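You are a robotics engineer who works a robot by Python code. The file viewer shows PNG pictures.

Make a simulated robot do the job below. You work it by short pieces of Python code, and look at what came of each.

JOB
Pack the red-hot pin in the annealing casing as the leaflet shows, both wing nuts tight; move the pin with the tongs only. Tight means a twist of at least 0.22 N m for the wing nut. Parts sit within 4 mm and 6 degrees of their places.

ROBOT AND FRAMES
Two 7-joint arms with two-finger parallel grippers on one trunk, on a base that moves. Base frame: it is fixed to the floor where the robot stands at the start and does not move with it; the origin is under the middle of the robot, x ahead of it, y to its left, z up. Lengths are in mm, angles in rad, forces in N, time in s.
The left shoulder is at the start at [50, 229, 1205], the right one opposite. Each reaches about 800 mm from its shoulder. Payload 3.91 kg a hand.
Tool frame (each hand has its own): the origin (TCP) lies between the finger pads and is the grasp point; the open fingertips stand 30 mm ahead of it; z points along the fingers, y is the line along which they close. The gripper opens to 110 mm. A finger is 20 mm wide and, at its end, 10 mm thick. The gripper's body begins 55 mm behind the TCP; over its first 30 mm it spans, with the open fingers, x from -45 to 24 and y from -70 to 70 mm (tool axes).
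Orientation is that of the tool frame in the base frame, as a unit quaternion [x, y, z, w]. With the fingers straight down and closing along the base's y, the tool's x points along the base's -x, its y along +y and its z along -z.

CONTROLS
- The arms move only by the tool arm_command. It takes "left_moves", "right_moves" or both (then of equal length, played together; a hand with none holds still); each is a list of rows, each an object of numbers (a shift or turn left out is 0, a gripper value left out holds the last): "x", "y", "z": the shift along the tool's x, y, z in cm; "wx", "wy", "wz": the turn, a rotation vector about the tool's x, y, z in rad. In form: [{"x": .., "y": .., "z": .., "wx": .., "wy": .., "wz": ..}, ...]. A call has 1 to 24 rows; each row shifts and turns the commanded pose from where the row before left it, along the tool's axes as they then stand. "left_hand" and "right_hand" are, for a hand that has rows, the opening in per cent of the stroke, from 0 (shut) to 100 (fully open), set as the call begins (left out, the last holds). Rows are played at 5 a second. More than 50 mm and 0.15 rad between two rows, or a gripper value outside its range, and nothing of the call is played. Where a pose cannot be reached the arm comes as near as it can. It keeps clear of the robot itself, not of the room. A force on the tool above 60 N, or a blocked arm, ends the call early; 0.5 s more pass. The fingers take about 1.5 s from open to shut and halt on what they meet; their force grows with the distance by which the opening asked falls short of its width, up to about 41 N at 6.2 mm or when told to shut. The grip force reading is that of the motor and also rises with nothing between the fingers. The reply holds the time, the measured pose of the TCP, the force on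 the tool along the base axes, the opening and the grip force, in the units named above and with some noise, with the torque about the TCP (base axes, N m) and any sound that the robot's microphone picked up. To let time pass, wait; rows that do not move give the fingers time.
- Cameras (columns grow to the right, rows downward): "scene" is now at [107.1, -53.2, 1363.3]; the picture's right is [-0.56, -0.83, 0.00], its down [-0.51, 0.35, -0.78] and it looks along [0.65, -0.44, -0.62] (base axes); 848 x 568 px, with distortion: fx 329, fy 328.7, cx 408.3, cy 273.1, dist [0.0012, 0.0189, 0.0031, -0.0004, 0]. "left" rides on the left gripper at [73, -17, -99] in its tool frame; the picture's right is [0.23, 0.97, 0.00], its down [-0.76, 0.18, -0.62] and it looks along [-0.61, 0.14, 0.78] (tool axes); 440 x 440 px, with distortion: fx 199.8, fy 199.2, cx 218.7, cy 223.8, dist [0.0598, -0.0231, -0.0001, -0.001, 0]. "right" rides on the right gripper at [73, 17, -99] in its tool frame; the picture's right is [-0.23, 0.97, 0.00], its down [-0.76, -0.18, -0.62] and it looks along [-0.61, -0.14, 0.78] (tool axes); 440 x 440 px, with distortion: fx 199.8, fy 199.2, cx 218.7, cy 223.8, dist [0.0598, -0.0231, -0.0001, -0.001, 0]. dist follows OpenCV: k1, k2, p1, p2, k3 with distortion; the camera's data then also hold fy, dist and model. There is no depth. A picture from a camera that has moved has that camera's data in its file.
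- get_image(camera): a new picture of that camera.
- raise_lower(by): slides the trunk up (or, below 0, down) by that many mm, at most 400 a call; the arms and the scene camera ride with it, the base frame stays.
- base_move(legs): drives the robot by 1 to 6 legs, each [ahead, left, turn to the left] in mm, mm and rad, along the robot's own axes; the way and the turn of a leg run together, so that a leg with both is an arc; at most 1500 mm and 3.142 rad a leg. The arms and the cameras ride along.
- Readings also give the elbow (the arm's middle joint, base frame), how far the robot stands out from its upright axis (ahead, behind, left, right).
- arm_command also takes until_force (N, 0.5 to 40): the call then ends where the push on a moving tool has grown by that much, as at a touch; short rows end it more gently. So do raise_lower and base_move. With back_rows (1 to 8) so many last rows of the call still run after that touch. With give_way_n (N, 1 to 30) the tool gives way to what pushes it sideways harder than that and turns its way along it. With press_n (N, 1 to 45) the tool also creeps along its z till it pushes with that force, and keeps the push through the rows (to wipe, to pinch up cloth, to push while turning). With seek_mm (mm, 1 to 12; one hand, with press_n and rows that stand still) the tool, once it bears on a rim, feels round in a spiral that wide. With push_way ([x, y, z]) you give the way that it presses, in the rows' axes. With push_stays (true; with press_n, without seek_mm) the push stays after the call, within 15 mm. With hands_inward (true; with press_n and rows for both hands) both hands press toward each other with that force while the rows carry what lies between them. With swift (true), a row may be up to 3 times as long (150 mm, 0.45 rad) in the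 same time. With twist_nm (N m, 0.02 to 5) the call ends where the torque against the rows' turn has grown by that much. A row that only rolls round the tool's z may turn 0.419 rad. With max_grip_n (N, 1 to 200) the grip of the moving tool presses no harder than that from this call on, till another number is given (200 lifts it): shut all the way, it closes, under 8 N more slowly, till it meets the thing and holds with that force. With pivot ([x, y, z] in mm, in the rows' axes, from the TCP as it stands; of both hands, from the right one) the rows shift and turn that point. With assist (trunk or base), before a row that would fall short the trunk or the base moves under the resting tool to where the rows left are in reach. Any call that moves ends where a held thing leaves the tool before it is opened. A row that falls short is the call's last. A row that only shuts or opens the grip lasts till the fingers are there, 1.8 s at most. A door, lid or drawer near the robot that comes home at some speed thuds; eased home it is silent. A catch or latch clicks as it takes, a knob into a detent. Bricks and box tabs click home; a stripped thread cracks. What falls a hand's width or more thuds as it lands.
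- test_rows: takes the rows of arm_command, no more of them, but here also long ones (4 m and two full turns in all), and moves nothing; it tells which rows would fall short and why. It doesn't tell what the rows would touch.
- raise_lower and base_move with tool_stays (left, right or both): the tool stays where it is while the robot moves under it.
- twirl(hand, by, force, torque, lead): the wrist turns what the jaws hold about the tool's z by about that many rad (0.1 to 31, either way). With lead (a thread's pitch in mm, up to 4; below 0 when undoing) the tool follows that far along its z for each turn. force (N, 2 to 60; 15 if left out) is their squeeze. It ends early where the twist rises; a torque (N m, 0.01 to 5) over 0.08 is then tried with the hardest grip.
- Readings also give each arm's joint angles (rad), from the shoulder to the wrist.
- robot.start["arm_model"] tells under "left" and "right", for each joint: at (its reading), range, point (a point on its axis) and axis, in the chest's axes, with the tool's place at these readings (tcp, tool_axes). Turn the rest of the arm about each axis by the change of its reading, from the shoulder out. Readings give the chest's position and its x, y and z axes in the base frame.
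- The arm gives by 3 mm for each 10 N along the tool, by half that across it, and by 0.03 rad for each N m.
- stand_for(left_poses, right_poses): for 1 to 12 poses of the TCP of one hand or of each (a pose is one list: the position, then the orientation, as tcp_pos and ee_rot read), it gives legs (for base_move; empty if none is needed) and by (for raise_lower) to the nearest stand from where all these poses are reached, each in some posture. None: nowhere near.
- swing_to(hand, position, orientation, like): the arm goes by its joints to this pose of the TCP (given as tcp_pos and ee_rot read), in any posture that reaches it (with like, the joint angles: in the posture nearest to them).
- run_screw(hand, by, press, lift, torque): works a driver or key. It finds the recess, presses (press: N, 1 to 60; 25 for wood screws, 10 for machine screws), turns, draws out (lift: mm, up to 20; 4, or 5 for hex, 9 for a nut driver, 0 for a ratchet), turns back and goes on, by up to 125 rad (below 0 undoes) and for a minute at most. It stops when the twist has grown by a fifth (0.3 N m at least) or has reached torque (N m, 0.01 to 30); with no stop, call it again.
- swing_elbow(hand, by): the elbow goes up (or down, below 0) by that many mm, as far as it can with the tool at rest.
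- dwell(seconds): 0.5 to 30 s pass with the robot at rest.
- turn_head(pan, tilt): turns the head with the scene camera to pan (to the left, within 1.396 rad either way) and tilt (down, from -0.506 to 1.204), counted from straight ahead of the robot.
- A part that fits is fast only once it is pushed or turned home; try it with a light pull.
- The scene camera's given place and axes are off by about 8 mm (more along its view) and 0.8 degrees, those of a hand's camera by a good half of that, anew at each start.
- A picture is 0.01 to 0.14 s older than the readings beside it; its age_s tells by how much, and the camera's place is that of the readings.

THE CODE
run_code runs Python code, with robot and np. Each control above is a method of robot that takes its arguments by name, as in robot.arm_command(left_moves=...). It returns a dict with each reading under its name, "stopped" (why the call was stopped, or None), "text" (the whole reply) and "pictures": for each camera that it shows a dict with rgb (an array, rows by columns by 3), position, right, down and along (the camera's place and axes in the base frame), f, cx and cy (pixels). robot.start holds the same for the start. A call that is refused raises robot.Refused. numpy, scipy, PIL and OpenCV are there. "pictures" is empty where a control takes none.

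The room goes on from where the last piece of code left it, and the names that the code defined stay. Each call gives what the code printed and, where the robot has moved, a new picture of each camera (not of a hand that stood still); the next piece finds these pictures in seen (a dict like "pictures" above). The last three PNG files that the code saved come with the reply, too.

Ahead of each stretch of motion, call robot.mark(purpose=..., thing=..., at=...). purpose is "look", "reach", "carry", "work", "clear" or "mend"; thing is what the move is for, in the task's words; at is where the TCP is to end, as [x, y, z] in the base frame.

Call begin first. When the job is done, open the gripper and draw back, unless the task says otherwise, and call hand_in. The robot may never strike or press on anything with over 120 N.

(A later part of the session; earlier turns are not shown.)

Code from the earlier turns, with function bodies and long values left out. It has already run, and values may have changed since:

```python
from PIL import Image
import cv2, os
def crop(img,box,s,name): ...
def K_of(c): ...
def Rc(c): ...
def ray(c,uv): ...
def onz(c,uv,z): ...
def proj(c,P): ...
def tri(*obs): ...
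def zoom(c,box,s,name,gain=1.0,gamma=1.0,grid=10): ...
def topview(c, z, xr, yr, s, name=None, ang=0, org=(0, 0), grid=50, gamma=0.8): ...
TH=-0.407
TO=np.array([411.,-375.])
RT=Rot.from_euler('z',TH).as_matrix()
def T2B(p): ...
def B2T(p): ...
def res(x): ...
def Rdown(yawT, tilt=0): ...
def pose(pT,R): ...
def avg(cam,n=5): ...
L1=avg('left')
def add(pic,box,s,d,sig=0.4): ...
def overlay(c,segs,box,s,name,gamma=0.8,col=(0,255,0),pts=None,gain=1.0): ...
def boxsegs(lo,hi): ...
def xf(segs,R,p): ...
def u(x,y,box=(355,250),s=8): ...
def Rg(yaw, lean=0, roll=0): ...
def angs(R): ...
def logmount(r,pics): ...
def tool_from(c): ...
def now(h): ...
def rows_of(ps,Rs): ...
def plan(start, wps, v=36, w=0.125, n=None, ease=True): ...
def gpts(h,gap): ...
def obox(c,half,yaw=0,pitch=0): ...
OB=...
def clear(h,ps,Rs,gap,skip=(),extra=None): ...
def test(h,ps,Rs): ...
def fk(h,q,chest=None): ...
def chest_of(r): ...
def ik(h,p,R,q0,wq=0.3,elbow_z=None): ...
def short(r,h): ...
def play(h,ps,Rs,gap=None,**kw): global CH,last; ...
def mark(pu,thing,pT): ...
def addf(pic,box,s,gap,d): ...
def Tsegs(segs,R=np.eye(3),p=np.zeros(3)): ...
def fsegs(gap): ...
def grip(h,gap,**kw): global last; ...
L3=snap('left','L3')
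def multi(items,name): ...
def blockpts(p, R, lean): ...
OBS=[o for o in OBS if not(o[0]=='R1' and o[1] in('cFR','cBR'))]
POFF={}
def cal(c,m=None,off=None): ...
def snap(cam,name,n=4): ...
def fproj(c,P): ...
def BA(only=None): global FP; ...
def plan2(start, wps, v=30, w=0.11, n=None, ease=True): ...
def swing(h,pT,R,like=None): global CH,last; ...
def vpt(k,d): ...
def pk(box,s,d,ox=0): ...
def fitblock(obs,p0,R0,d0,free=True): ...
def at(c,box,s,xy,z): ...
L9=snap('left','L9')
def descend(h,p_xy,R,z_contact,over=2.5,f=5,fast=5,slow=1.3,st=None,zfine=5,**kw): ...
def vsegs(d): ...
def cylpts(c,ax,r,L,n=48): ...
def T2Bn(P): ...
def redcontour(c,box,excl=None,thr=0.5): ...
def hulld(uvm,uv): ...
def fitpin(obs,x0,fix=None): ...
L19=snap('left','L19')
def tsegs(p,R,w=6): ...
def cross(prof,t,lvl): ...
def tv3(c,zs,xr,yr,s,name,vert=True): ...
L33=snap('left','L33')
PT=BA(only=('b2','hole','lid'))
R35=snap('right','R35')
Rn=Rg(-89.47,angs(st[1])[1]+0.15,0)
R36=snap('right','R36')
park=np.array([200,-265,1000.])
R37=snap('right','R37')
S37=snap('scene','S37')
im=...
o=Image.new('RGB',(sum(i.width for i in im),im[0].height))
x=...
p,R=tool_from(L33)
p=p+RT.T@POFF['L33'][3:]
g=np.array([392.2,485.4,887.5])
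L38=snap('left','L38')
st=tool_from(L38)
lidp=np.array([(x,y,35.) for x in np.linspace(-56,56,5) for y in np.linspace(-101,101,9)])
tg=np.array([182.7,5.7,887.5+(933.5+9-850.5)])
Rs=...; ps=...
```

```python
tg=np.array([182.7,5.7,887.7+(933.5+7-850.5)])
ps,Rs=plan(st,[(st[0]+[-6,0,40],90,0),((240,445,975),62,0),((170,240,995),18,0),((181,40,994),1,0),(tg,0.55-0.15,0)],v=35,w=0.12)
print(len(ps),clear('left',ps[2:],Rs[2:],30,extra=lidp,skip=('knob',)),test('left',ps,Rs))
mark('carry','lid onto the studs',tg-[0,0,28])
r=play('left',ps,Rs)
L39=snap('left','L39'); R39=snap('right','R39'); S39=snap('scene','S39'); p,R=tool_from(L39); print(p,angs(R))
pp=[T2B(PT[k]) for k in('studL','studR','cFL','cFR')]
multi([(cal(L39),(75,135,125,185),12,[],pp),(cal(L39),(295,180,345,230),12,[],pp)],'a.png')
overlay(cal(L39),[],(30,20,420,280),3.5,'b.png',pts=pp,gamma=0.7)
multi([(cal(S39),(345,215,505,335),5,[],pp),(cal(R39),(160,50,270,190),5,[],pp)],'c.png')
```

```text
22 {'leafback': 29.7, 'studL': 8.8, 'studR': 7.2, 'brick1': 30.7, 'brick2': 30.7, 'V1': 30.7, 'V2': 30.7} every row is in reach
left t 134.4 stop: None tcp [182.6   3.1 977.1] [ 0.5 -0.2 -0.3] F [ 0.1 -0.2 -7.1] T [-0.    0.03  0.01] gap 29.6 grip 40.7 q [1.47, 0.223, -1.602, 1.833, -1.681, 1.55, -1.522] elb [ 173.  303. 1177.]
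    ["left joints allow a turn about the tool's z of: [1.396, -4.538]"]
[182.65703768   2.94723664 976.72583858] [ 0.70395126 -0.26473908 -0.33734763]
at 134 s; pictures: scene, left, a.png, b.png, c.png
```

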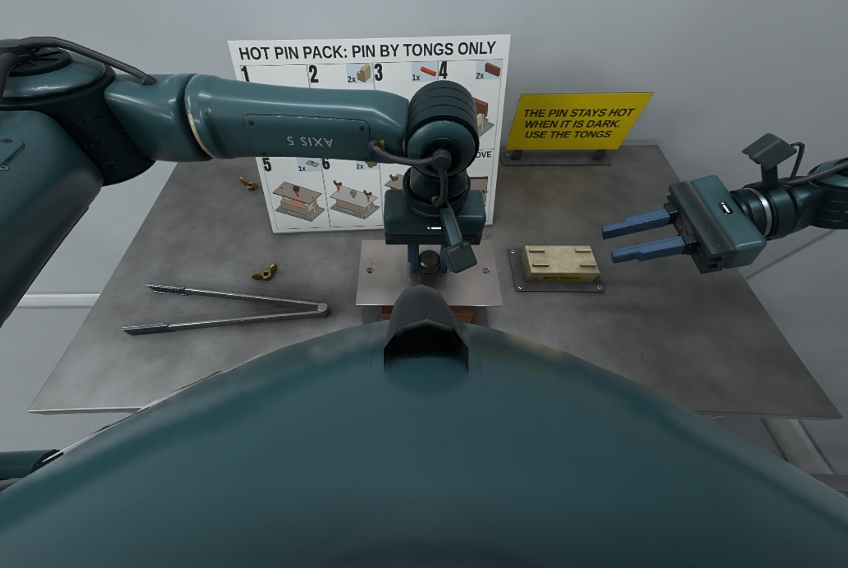

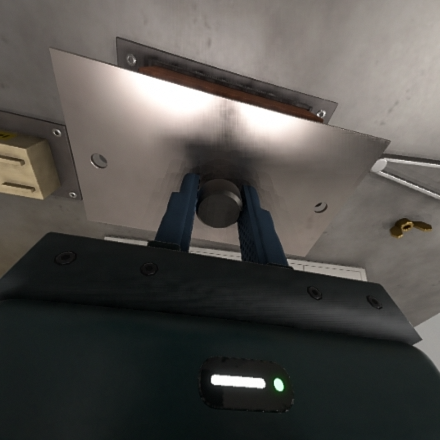

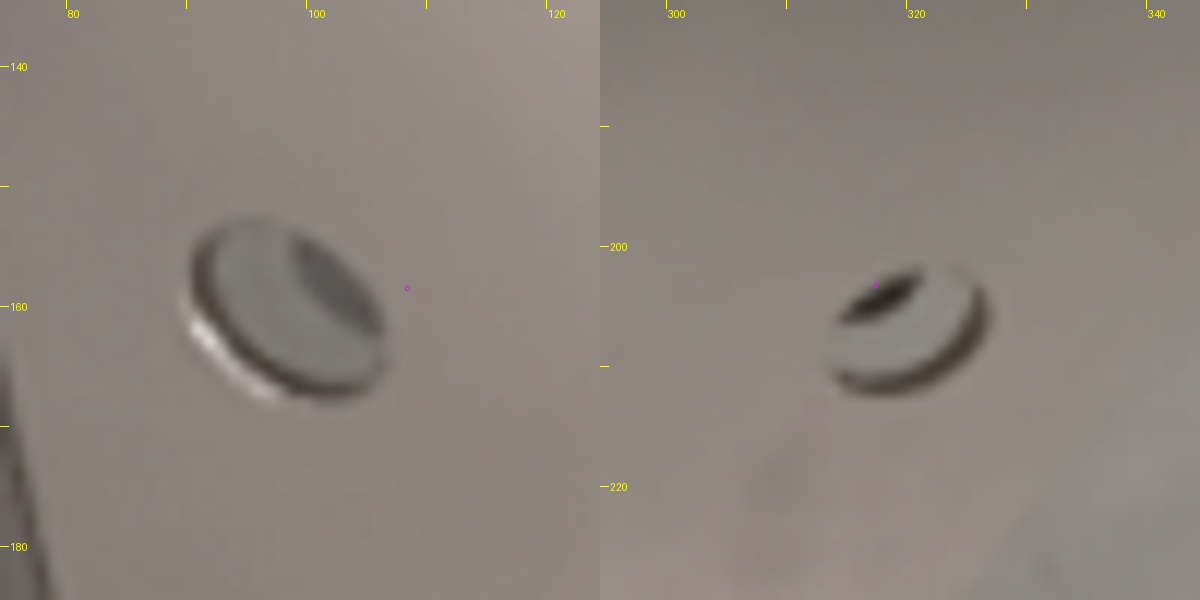

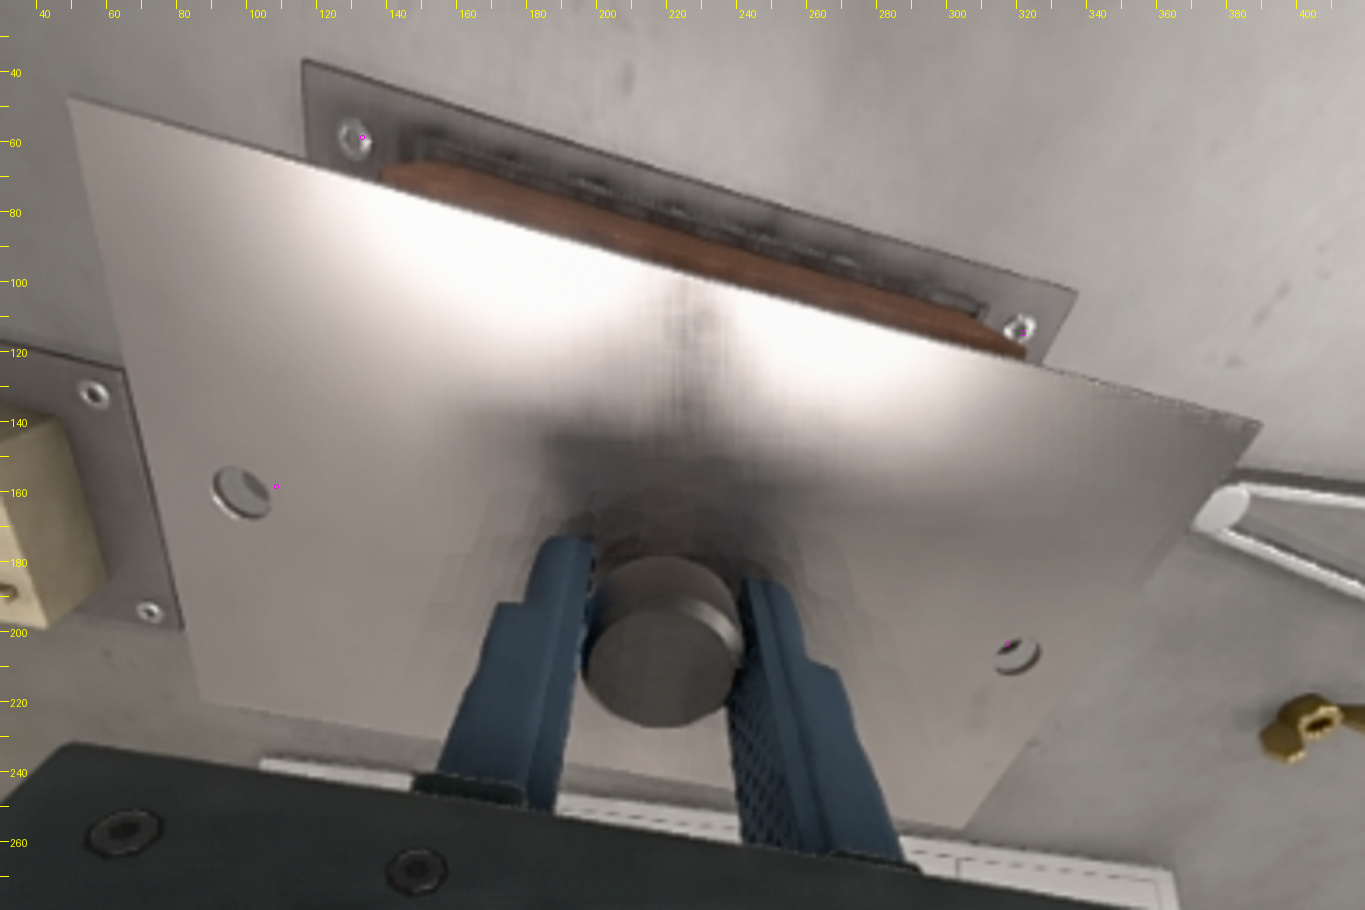

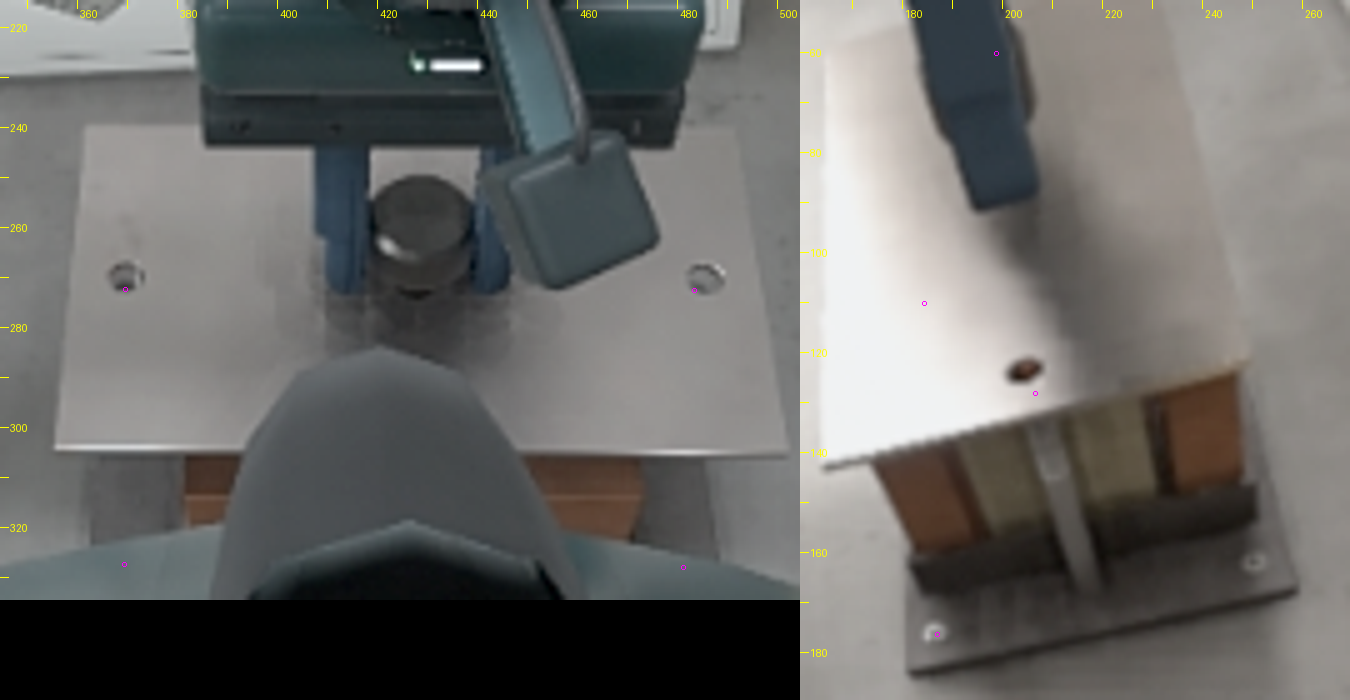

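```python
def shift(a,b,box):
    g=lambda c:cv2.cvtColor(c['rgb'],cv2.COLOR_RGB2GRAY)[box[1]:box[3],box[0]:box[2]].astype(np.float32)
    W=np.eye(2,3,dtype=np.float32); cv2.findTransformECC(g(a),g(b),W,cv2.MOTION_TRANSLATION,(3,100,1e-5),None,3); return W[:,2]
sS=shift(S37,S39,(505,235,612,300)); sR=shift(R37,R39,(175,165,265,190)); print(sS,sR)
add('L39',(75,135),12,dict(hR=(287,310)),sig=.3); add('L39',(295,180),12,dict(hL=(309,331)),sig=.3)
add('L39',(30,20),3.5,dict(cFR=(354,139),cFL=(1019,328),crFL=(93,394),crBL=(150,611)))
add('S39',(345,215),5,dict(hL=(126,276),hR=(705,279)),sig=.3)
add('S39',(355+sS[0],235+sS[1]),5.5,dict(studL=(81,203),studR=(712,206),cBL=(105,191),cBR=(658,191)),sig=.3)
add('R39',(160,50),5,dict(hR=(225,370),cFR=(134,633),cBR=(454,562)),sig=.3)
add('R39',(140+sR[0],70+sR[1]),5,dict(studR=(327,290)),sig=.3)
PT=BA(only=('hL','hR','stud'))
print('hole minus stud',PT['hL']-PT['studL'],PT['hR']-PT['studR'])
```

```text
[-0.03560047  0.65411294] [0.6733108  0.00456261]
scene [-0.0063 -0.0096 -0.0065 -2.4203 -1.5    -3.5568]
left [-0.0015  0.0025  0.0002 -0.2048  2.4982 -0.5239]
right [ 0.0022  0.0039  0.0008 -4.7293 -9.9535 -0.8019]
{'S0': [-0.2, 0.1, -0.2], 'R0': [-0.1, 0.1, -0.0], 'S1': [0.2, 0.1, 0.3], 'R1': [-0.2, 0.0, -0.1], 'L1': [-0.0, 0.1, 0.1], 'L2': [0.3, 0.2, -0.0], 'L3': [-0.4, -0.2, -0.3], 'L4': [-0.2, -0.2, 0.3], 'S4': [0.0, -0.1, 0.0], 'R4': [0.0, 0.0, -0.1], 'L5': [0.0, -0.3, 0.0], 'L9': [0.0, -0.4, -0.1], 'R10': [-0.3, -0.1, 0.6], 'R13': [-0.3, -0.0, 0.2], 'R15': [0.8, -0.1, -0.1], 'L29': [0.1, 0.3, 0.3], 'L33': [-0.3, 0.4, 0.2], 'R33': [0.2, -0.3, -0.4], 'L39': [0.1, 1.1, -0.0], 'R39': [0.3, -0.1, -0.5], 'S39': [0.1, -0.1, -0.2]}
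rms 0.57 finger [ 9.38 29.28  0.98]
[]
studL [181.7  89.3 934.4] [0.3 0.3 0.7]
studR [183.3 -78.2 933.8] [0.4 0.5 0.7]
hR [183.  -79.7 940.7] [0.4 0.5 0.7]
hL [180.1  87.8 943.6] [0.9 0.5 1.4]
hole minus stud [-1.53561836 -1.43162753  9.17924409] [-0.34789669 -1.56381221  6.96313098]
at 134 s; pictures: none, as the robot has not moved
```

```python
p,R=tool_from(L39); c=cal(L39); pc=p+RT.T@POFF['L39'][3:]
for zt2 in (34.4,35.2):
    hs=[]
    for n in('hL','hR'):
        uv=[o[2] for o in OBS if o[0]=='L39' and o[1]==n][0]; o,d=ray(c,uv); o=B2T(o); d=RT.T@d
        t=(zt2-(o-pc)@R[:,2])/(d@R[:,2]); hs.append(o+t*d)
    print(zt2,np.round(hs,1),np.linalg.norm(hs[0]-hs[1]).round(1))
e=[PT['studL']-(hs[0]+PT['hL'])/2,PT['studR']-(hs[1]+PT['hR'])/2]; print(e)
dxy=(e[0]+e[1])[:2]/2; dyaw=np.degrees((e[1][0]-e[0][0])/167.5); print(dxy,dyaw)
```

```text
34.4 [[180.5  88.4 942.8]
 [182.3 -79.3 941.8]] 167.7
35.2 [[180.9  89.  942. ]
 [182.7 -79.6 941. ]] 168.7
[array([ 1.12970533,  0.8193287 , -8.36294745]), array([ 0.45797686,  1.51601758, -7.08230807])]
[0.7938411  1.16767314] -0.22977436461906564
at 134 s; pictures: none, as the robot has not moved
```

```python
st=tool_from(L39); a=angs(st[1]); Rn=Rg(a[0]-0.2,0,0.05)
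tgx=st[0][:2]+[0.8,1.2]; z0=st[0][2]
zs=[z0-0.5,z0-2.5,z0-4,z0-5.2,z0-6.4,z0-7.6,z0-9,z0-11,z0-14,z0-17.5,z0-21,z0-24,z0-25.7,z0-27,z0-28.2,z0-29.4,z0-30.5]
r=play('left',[st[0]]+[np.r_[tgx,z] for z in zs],[st[1]]+[Rn]*len(zs),until_force=6)
L40=snap('left','L40'); R40=snap('right','R40'); S40=snap('scene','S40'); p,R=tool_from(L40); print(p,st[0]-p)
multi([(cal(L40),(65,135,125,195),10),(cal(L40),(295,180,355,240),10)],'a.png')
multi([(cal(S40),(345,235,505,335),5),(cal(R40),(160,80,270,190),5)],'c.png')
```

```text
left t 138.4 stop: stopped in row 17 (left hand): the force on the tool changed by as much as was asked; the commanded pose now lies on the row's line, as far along as the tool got tcp [184.8   5.  950. ] [0.4 0.1 0.1] F [-0.2 -0.4 -6. ] T [-0.   -0.04 -0.03] gap 29.6 grip 41.0 q [1.426, 0.232, -1.641, 1.819, -1.731, 1.504, -1.539] elb [ 171.  304. 1161.]
    ["left joints allow a turn about the tool's z of: [1.396, -4.712]", "stopped in row 17 (left hand): the force on the tool changed by as much as was asked; the commanded pose now lies on the row's line, as far along as the tool got"]
[182.97495684   5.58658876 950.07011759] [-0.31791916 -2.63935212 26.65572099]
at 138 s; pictures: scene, left, a.png, c.png
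```

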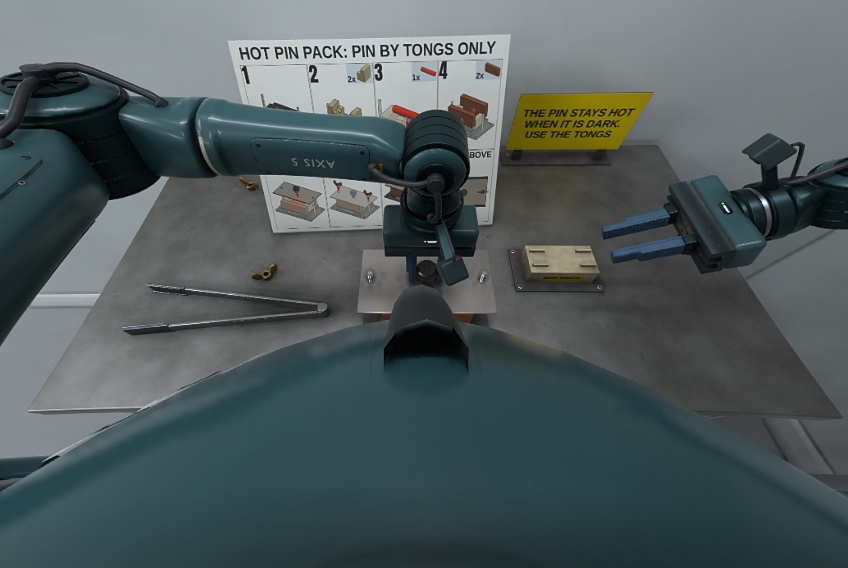

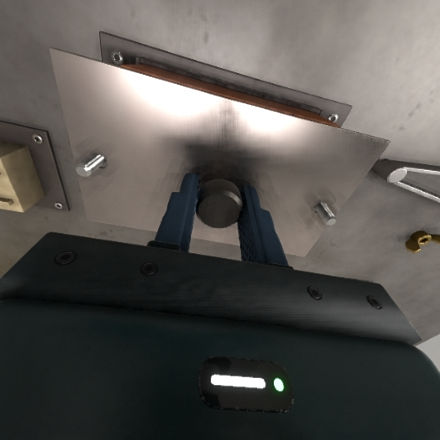

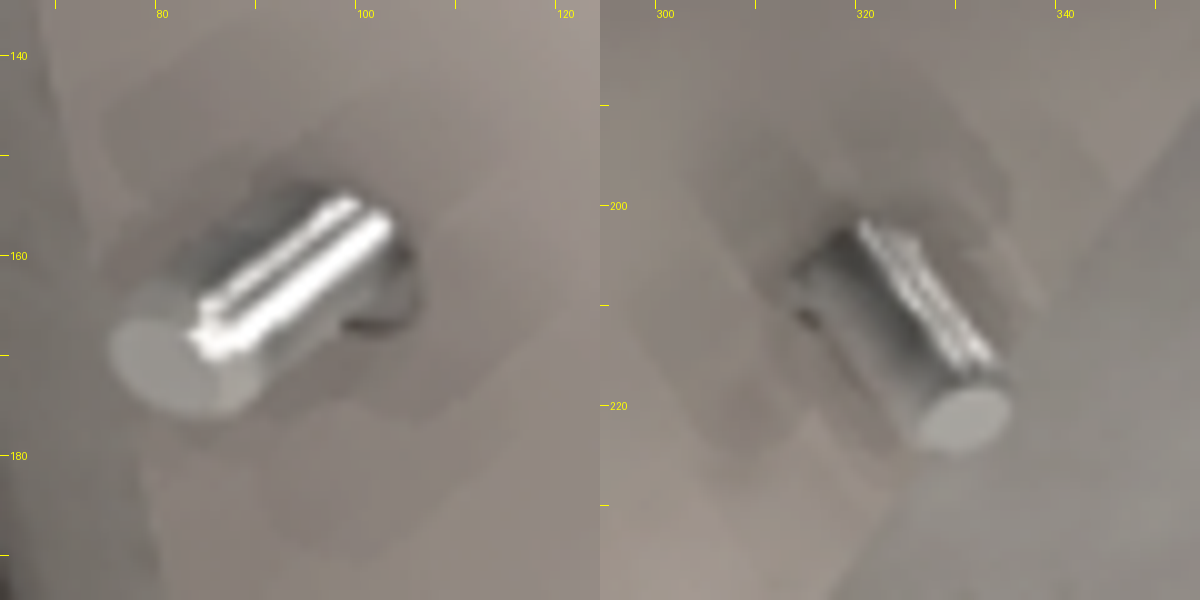

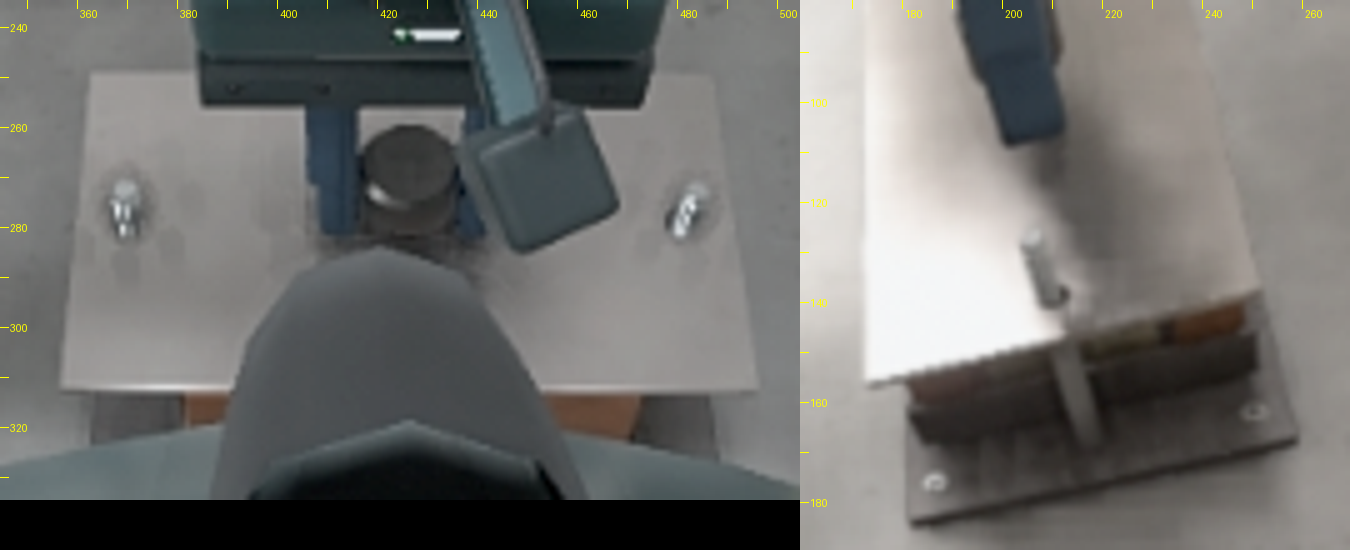

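```python
mark('clear','lid',p+[0,0,45])
r=grip('left',44)
multi([(cal(L19),(65,105,165,200),7),(cal(L3),(330,125,400,200),8.5)],'a.png')
im=[topview(cal(c),z,(200,252),(255,307),9,ang=TH,org=TO,grid=5) for c,z in[(L1,861),(L9,861),(L1,873),(L9,873)]]
o=Image.new('RGB',(im[0].width*2,im[0].height*2))
for i,m in enumerate(im): o.paste(m,((i%2)*m.width,(i//2)*m.height))
o.save('b.png'); print(PT['nut1'],PT['nut2'])
```

```text
left t 138.9 stop: None tcp [185.1   4.9 950.3] [0.4 0.1 0.1] F [-0.1 -0.6 -0.3] T [ 0.02  0.04 -0.02] gap 43.6 grip 0.2 q [1.426, 0.232, -1.641, 1.817, -1.731, 1.504, -1.541] elb [ 171.  304. 1161.]
    ["left joints allow a turn about the tool's z of: [1.396, -4.712]"]
[225.39051825 280.7734972  860.73538909] [444.95171263 367.38530703 861.81194485]
at 139 s; pictures: scene, left, a.png, b.png
```

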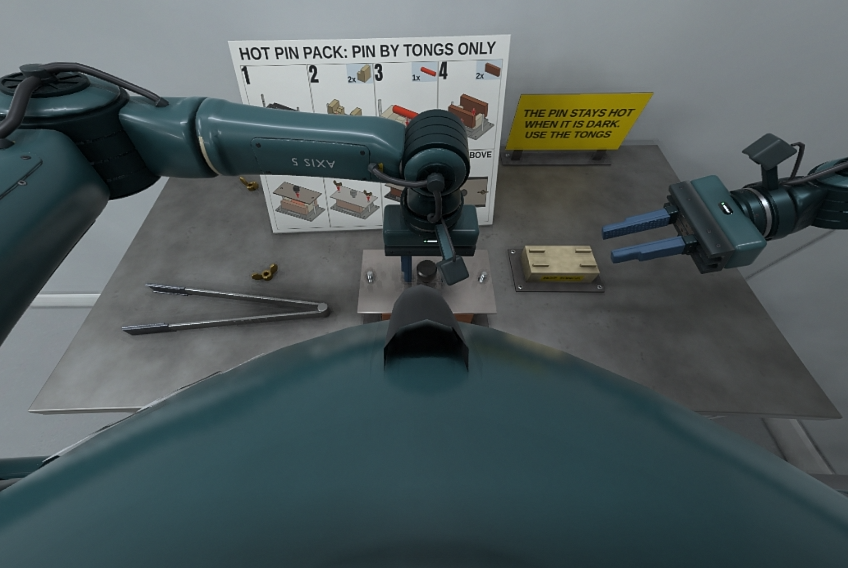

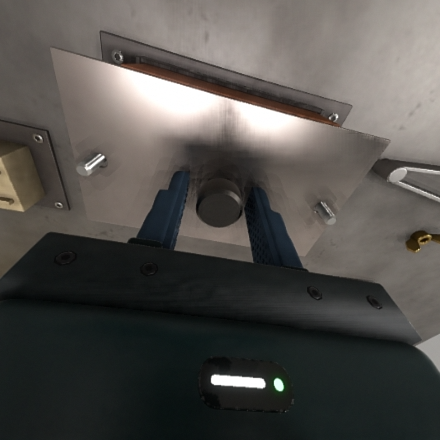

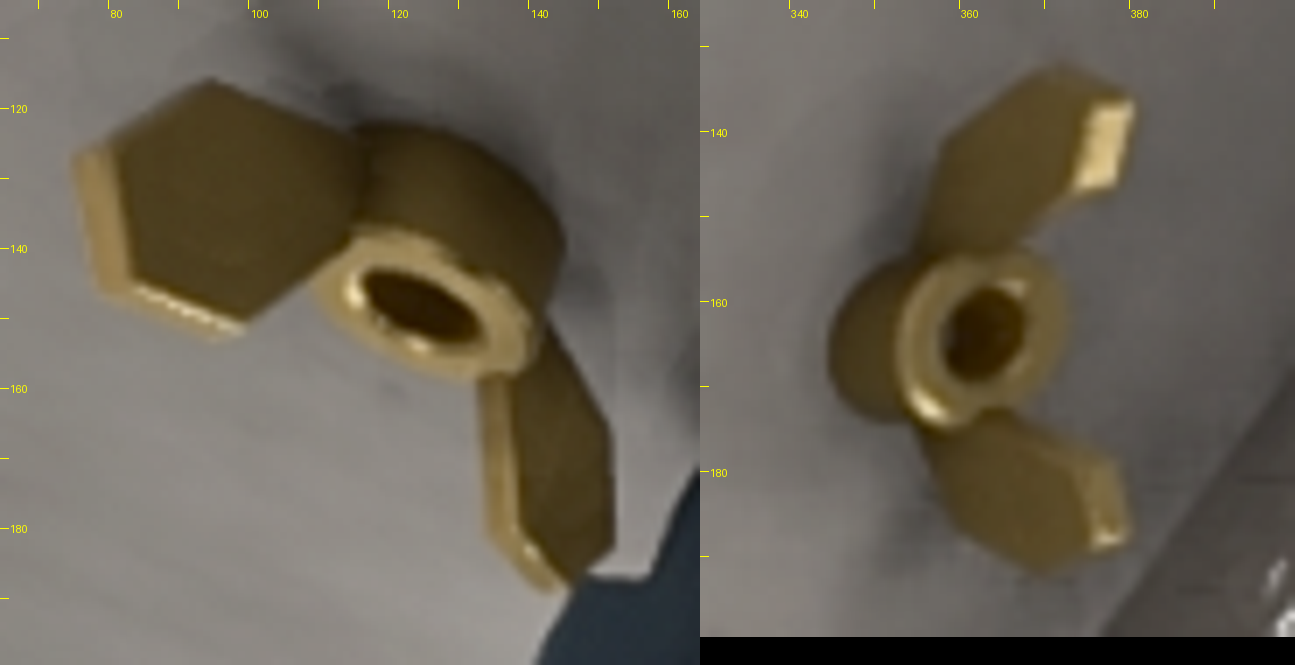

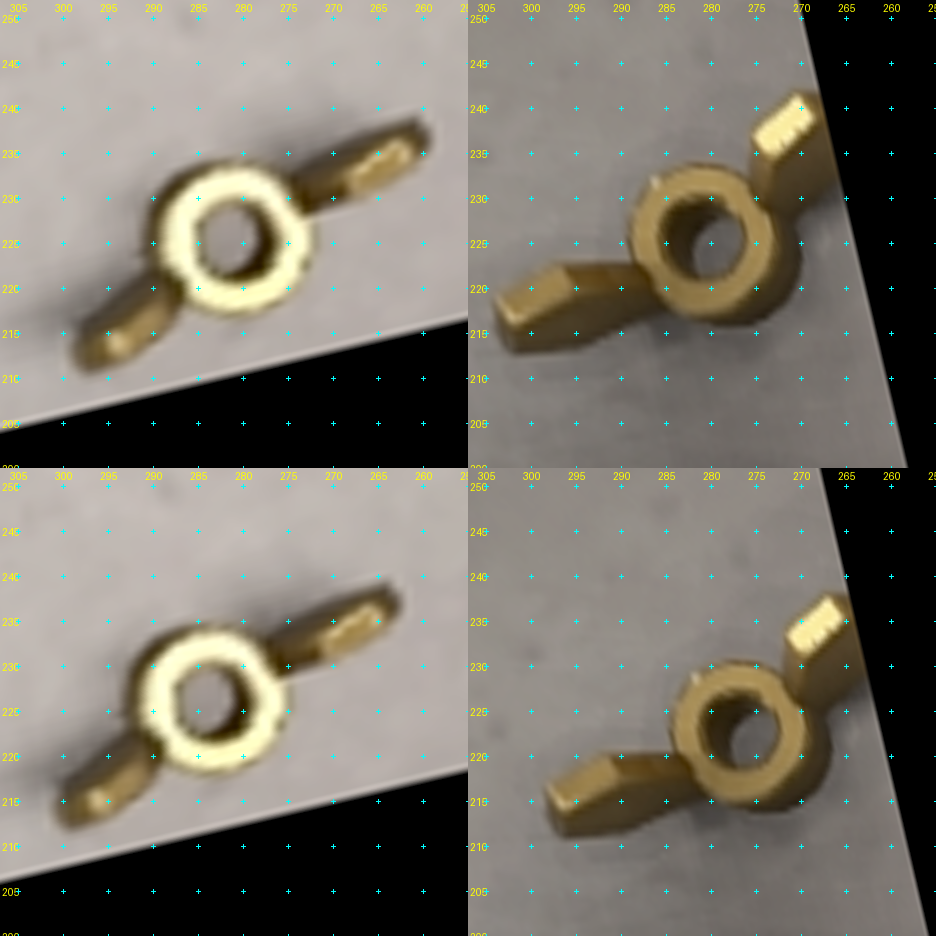

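```python
OB['lid']=obox((182.6,5.6,914),(56,101,1.5),.5); OB['knob']=obox((182.6,5.6,931),(15,15,16))
n1=np.array([225.4,280.8]); yn1=33.6
st=now('left')
ps,Rs=plan(st,[(st[0]+[0,0,42],0.4,0),((205,160,992),18,0),((n1[0],n1[1]-2,950),yn1,0),((n1[0],n1[1],922),yn1,0)],v=34)
print(len(ps),clear('left',ps[2:],Rs[2:],58),test('left',ps,Rs))
mark('reach','near wing nut',np.r_[n1,886])
r=play('left',ps,Rs,gap=58)
L41=snap('left','L41'); p,R=tool_from(L41); print(p,angs(R))
def tvh(items,name):
    im=[topview(cal(c),z,(cx-h,cx+h),(cy-h,cy+h),s,ang=TH,org=TO,grid=5,gamma=0.7) for c,z,cx,cy,h,s in items]
    o=Image.new('RGB',(sum(i.width for i in im),max(i.height for i in im)));x=0
    for i in im:o.paste(i,(x,0));x+=i.width
    o.save(name)
tvh([(L41,860.7,225,281,30,11),(L41,872.5,225,281,30,11)],'a.png')
```

```text
13 {'leafback': 19.9, 'studL': 26.2, 'knob': 15.3, 'nut1': 20.9, 'tongs': 20.0} every row is in reach
left t 141.8 stop: None tcp [226.2 281.4 920.3] [33.2  0.5  0.1] F [-0.8  0.3  0.3] T [ 0.    0.02 -0.01] gap 57.7 grip 0.0 q [1.344, 1.03, -1.625, 1.958, -1.766, 1.388, -1.616] elb [  40.  508. 1171.]
    ["left joints allow a turn about the tool's z of: [1.396, -4.538]"]
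[224.83850142 280.80678893 919.92817078] [33.30207681  0.54559463 -0.11006317]
at 142 s; pictures: scene, left, a.png
```

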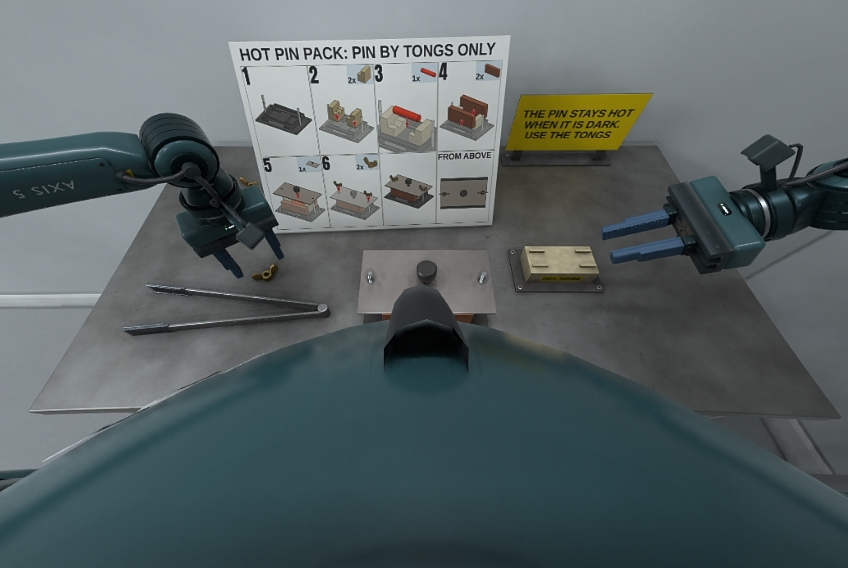

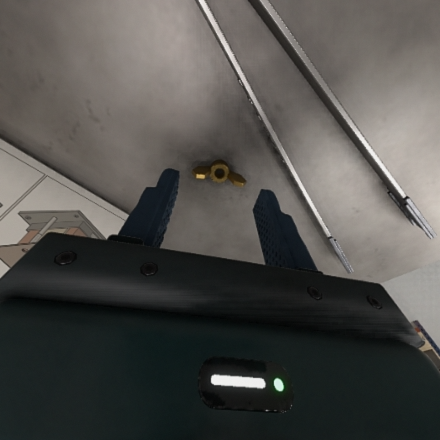

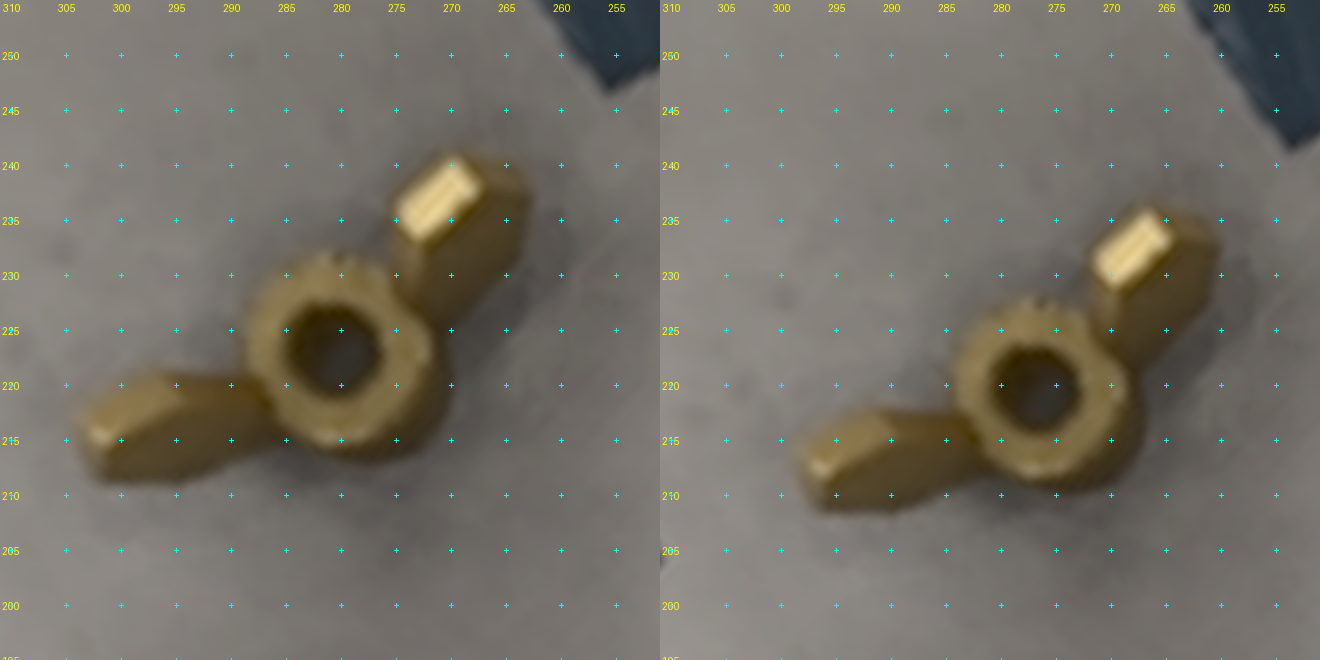

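```python
st=tool_from(L41); g=np.array([223.4,280.8,885.3])
ps,Rs=plan(st,[(g+[0,0,20],34.2,0),(g,34.2,0)],v=10)
r=play('left',ps,Rs)
L42=snap('left','L42')
r=grip('left',0)
L43=snap('left','L43'); p,R=tool_from(L43); print(p,angs(R))
def nutsegs(pn,R):  # pn: bottom centre, R: wing along y, z up
    S=[]; a=np.linspace(0,2*np.pi,17)
    for r_,z in[(8.25,0),(8.25,10.5),(4.3,10.5)]:
        P=[np.array([r_*np.cos(t),r_*np.sin(t),z]) for t in a]; S+=list(zip(P[:-1],P[1:]))
    for s in(-1,1):
        for x in(-2,2):
            P=[np.array([x,s*y,z],float) for y,z in[(8,1),(18,5),(23,12),(23,19.5),(19.5,22.5),(13,22.5),(8,10.5)]]; S+=list(zip(P[:-1],P[1:]))
    return Tsegs(S,R,pn)
Rup=R@np.diag([-1.,1,-1])
multi([(cal(L42),(165,155,275,235),6),(cal(L43),(165,155,275,235),6,nutsegs(p+R@[0,0,35.1],Rup))],'a.png')
```

```text
left t 143.1 stop: None tcp [224.1 282.1 885.9] [34.3 -0.1 -0.2] F [-0.1  1.2 -0.8] T [ 0.01 -0.03 -0.02] gap 57.7 grip 0.0 q [1.278, 1.009, -1.655, 1.925, -1.841, 1.321, -1.59] elb [  43.  505. 1158.]
    ["left joints allow a turn about the tool's z of: [1.396, -4.712]"]
left t 144.2 stop: None tcp [224.1 281.1 887.3] [34.2 -0.1 -0.2] F [-0.3  1.   0.9] T [-0.03 -0.01  0.02] gap 44.4 grip 41.0 q [1.279, 1.011, -1.653, 1.925, -1.84, 1.323, -1.59] elb [  43.  505. 1158.]
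    ["left joints allow a turn about the tool's z of: [1.396, -4.712]"]
[224.88401345 281.59005752 885.99857326] [34.27749419 -0.27182828 -0.21550298]
at 144 s; pictures: scene, left, a.png
```

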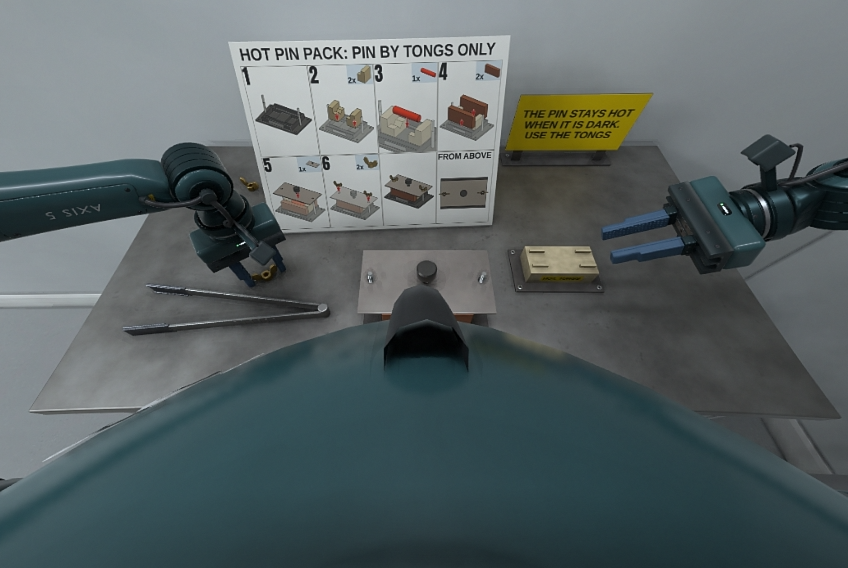

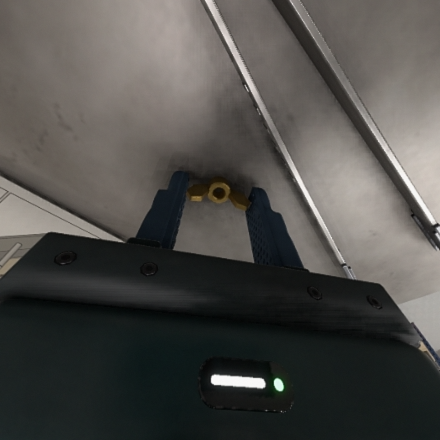

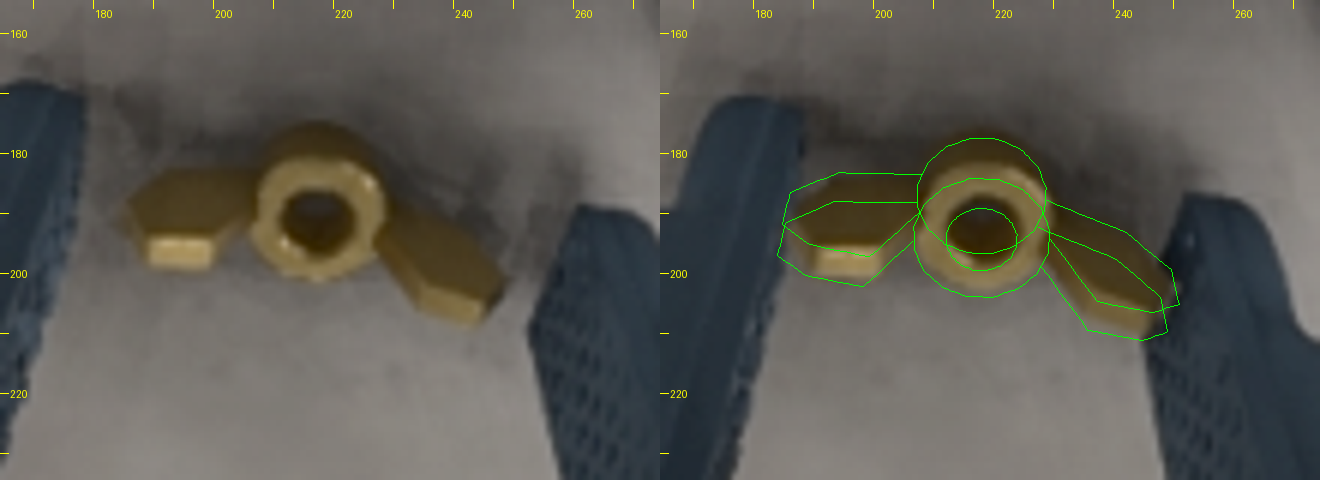

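```python
st=tool_from(L43); sR_=PT['studR']; sL_=PT['studL']
tg=np.array([sR_[0],sR_[1],975.5])
nutp=np.array([(x,y,36.) for x in(-8,8) for y in(-8,8)])
ps,Rs=plan(st,[(st[0]+[-3,-3,40],50,0),((200,190,990),105,0),((185,30,999),170,0),((183.3,-68,992),212,0),(tg,225,0)],v=38,w=0.147,n=24,ease=False)
print(max(np.linalg.norm([r_['wx'],r_['wy'],r_['wz']]) for r_ in rows_of(ps,Rs)),max(np.linalg.norm([r_['x'],r_['y'],r_['z']]) for r_ in rows_of(ps,Rs)))
print(len(ps),clear('left',ps[2:],Rs[2:],44,extra=nutp,skip=('nut1',)),test('left',ps,Rs))
```

```text
0.13870827048161186 2.2511767246709
25 {'leafback': 22.6, 'studL': 25.6, 'studR': 6.9, 'brick1': 33.8, 'brick2': 39.0, 'knob': 14.7, 'V1': 28.3, 'tongs': 27.9, 'lid': 24.0} every row is in reach
at 144 s; pictures: scene
```

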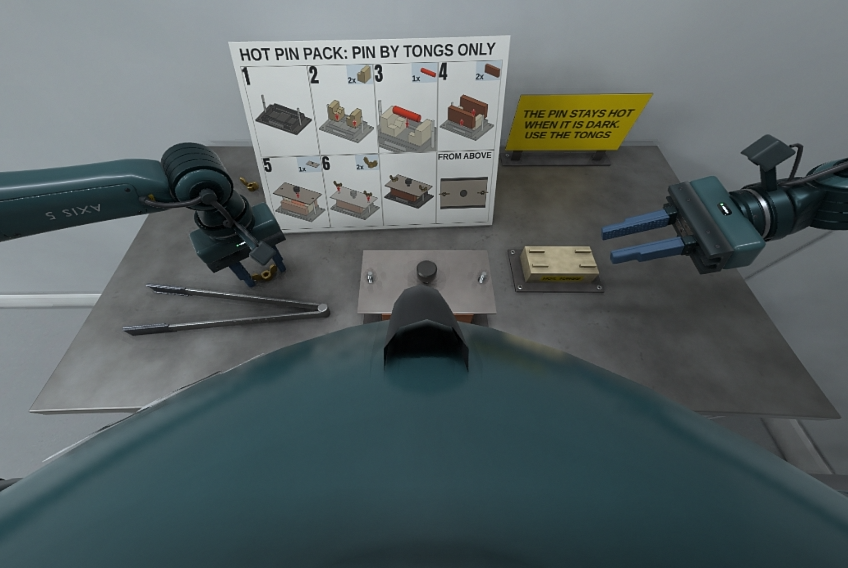

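```python
mark('carry','wing nut to the right stud',tg-[0,0,6])
r=play('left',ps,Rs)
L44=snap('left','L44'); R44=snap('right','R44'); S44=snap('scene','S44'); p,R=tool_from(L44); print(p,angs(R))
def studsegs(s,z0=915.3):
    a=np.linspace(0,2*np.pi,13); S=[]
    for z in(z0,s[2]):
        P=[np.array([s[0]+4*np.cos(t),s[1]+4*np.sin(t),z]) for t in a]; S+=list(zip(P[:-1],P[1:]))
    return Tsegs(S)
Rup=R@np.diag([-1.,1,-1]); sg=nutsegs(p+R@[0.9,0,36.2],Rup)+studsegs(sR_)
multi([(cal(L44),(180,150,260,220),8),(cal(L44),(180,150,260,220),8,sg)],'a.png')
multi([(cal(S44),(455,245,515,295),11),(cal(S44),(455,245,515,295),11,sg)],'b.png')
multi([(cal(R44),(178,95,238,150),11),(cal(R44),(178,95,238,150),11,sg)],'c.png')
```

```text
left t 149.4 stop: None tcp [184.7 -77.8 977.1] [-134.7   -0.2   -0.3] F [ 0.2 -0.  -1.2] T [-0.01  0.01 -0.02] gap 44.4 grip 41.4 q [1.377, -0.037, -1.503, 1.576, -1.765, 1.641, 2.389] elb [ 174.  222. 1150.]
    ["left joints allow a turn about the tool's z of: [5.411, -0.698]"]
[184.48514411 -77.55535346 976.7055317 ] [-134.39029913   -0.21941981   -0.12812586]
at 149 s; pictures: scene, left, a.png, b.png, c.png
```

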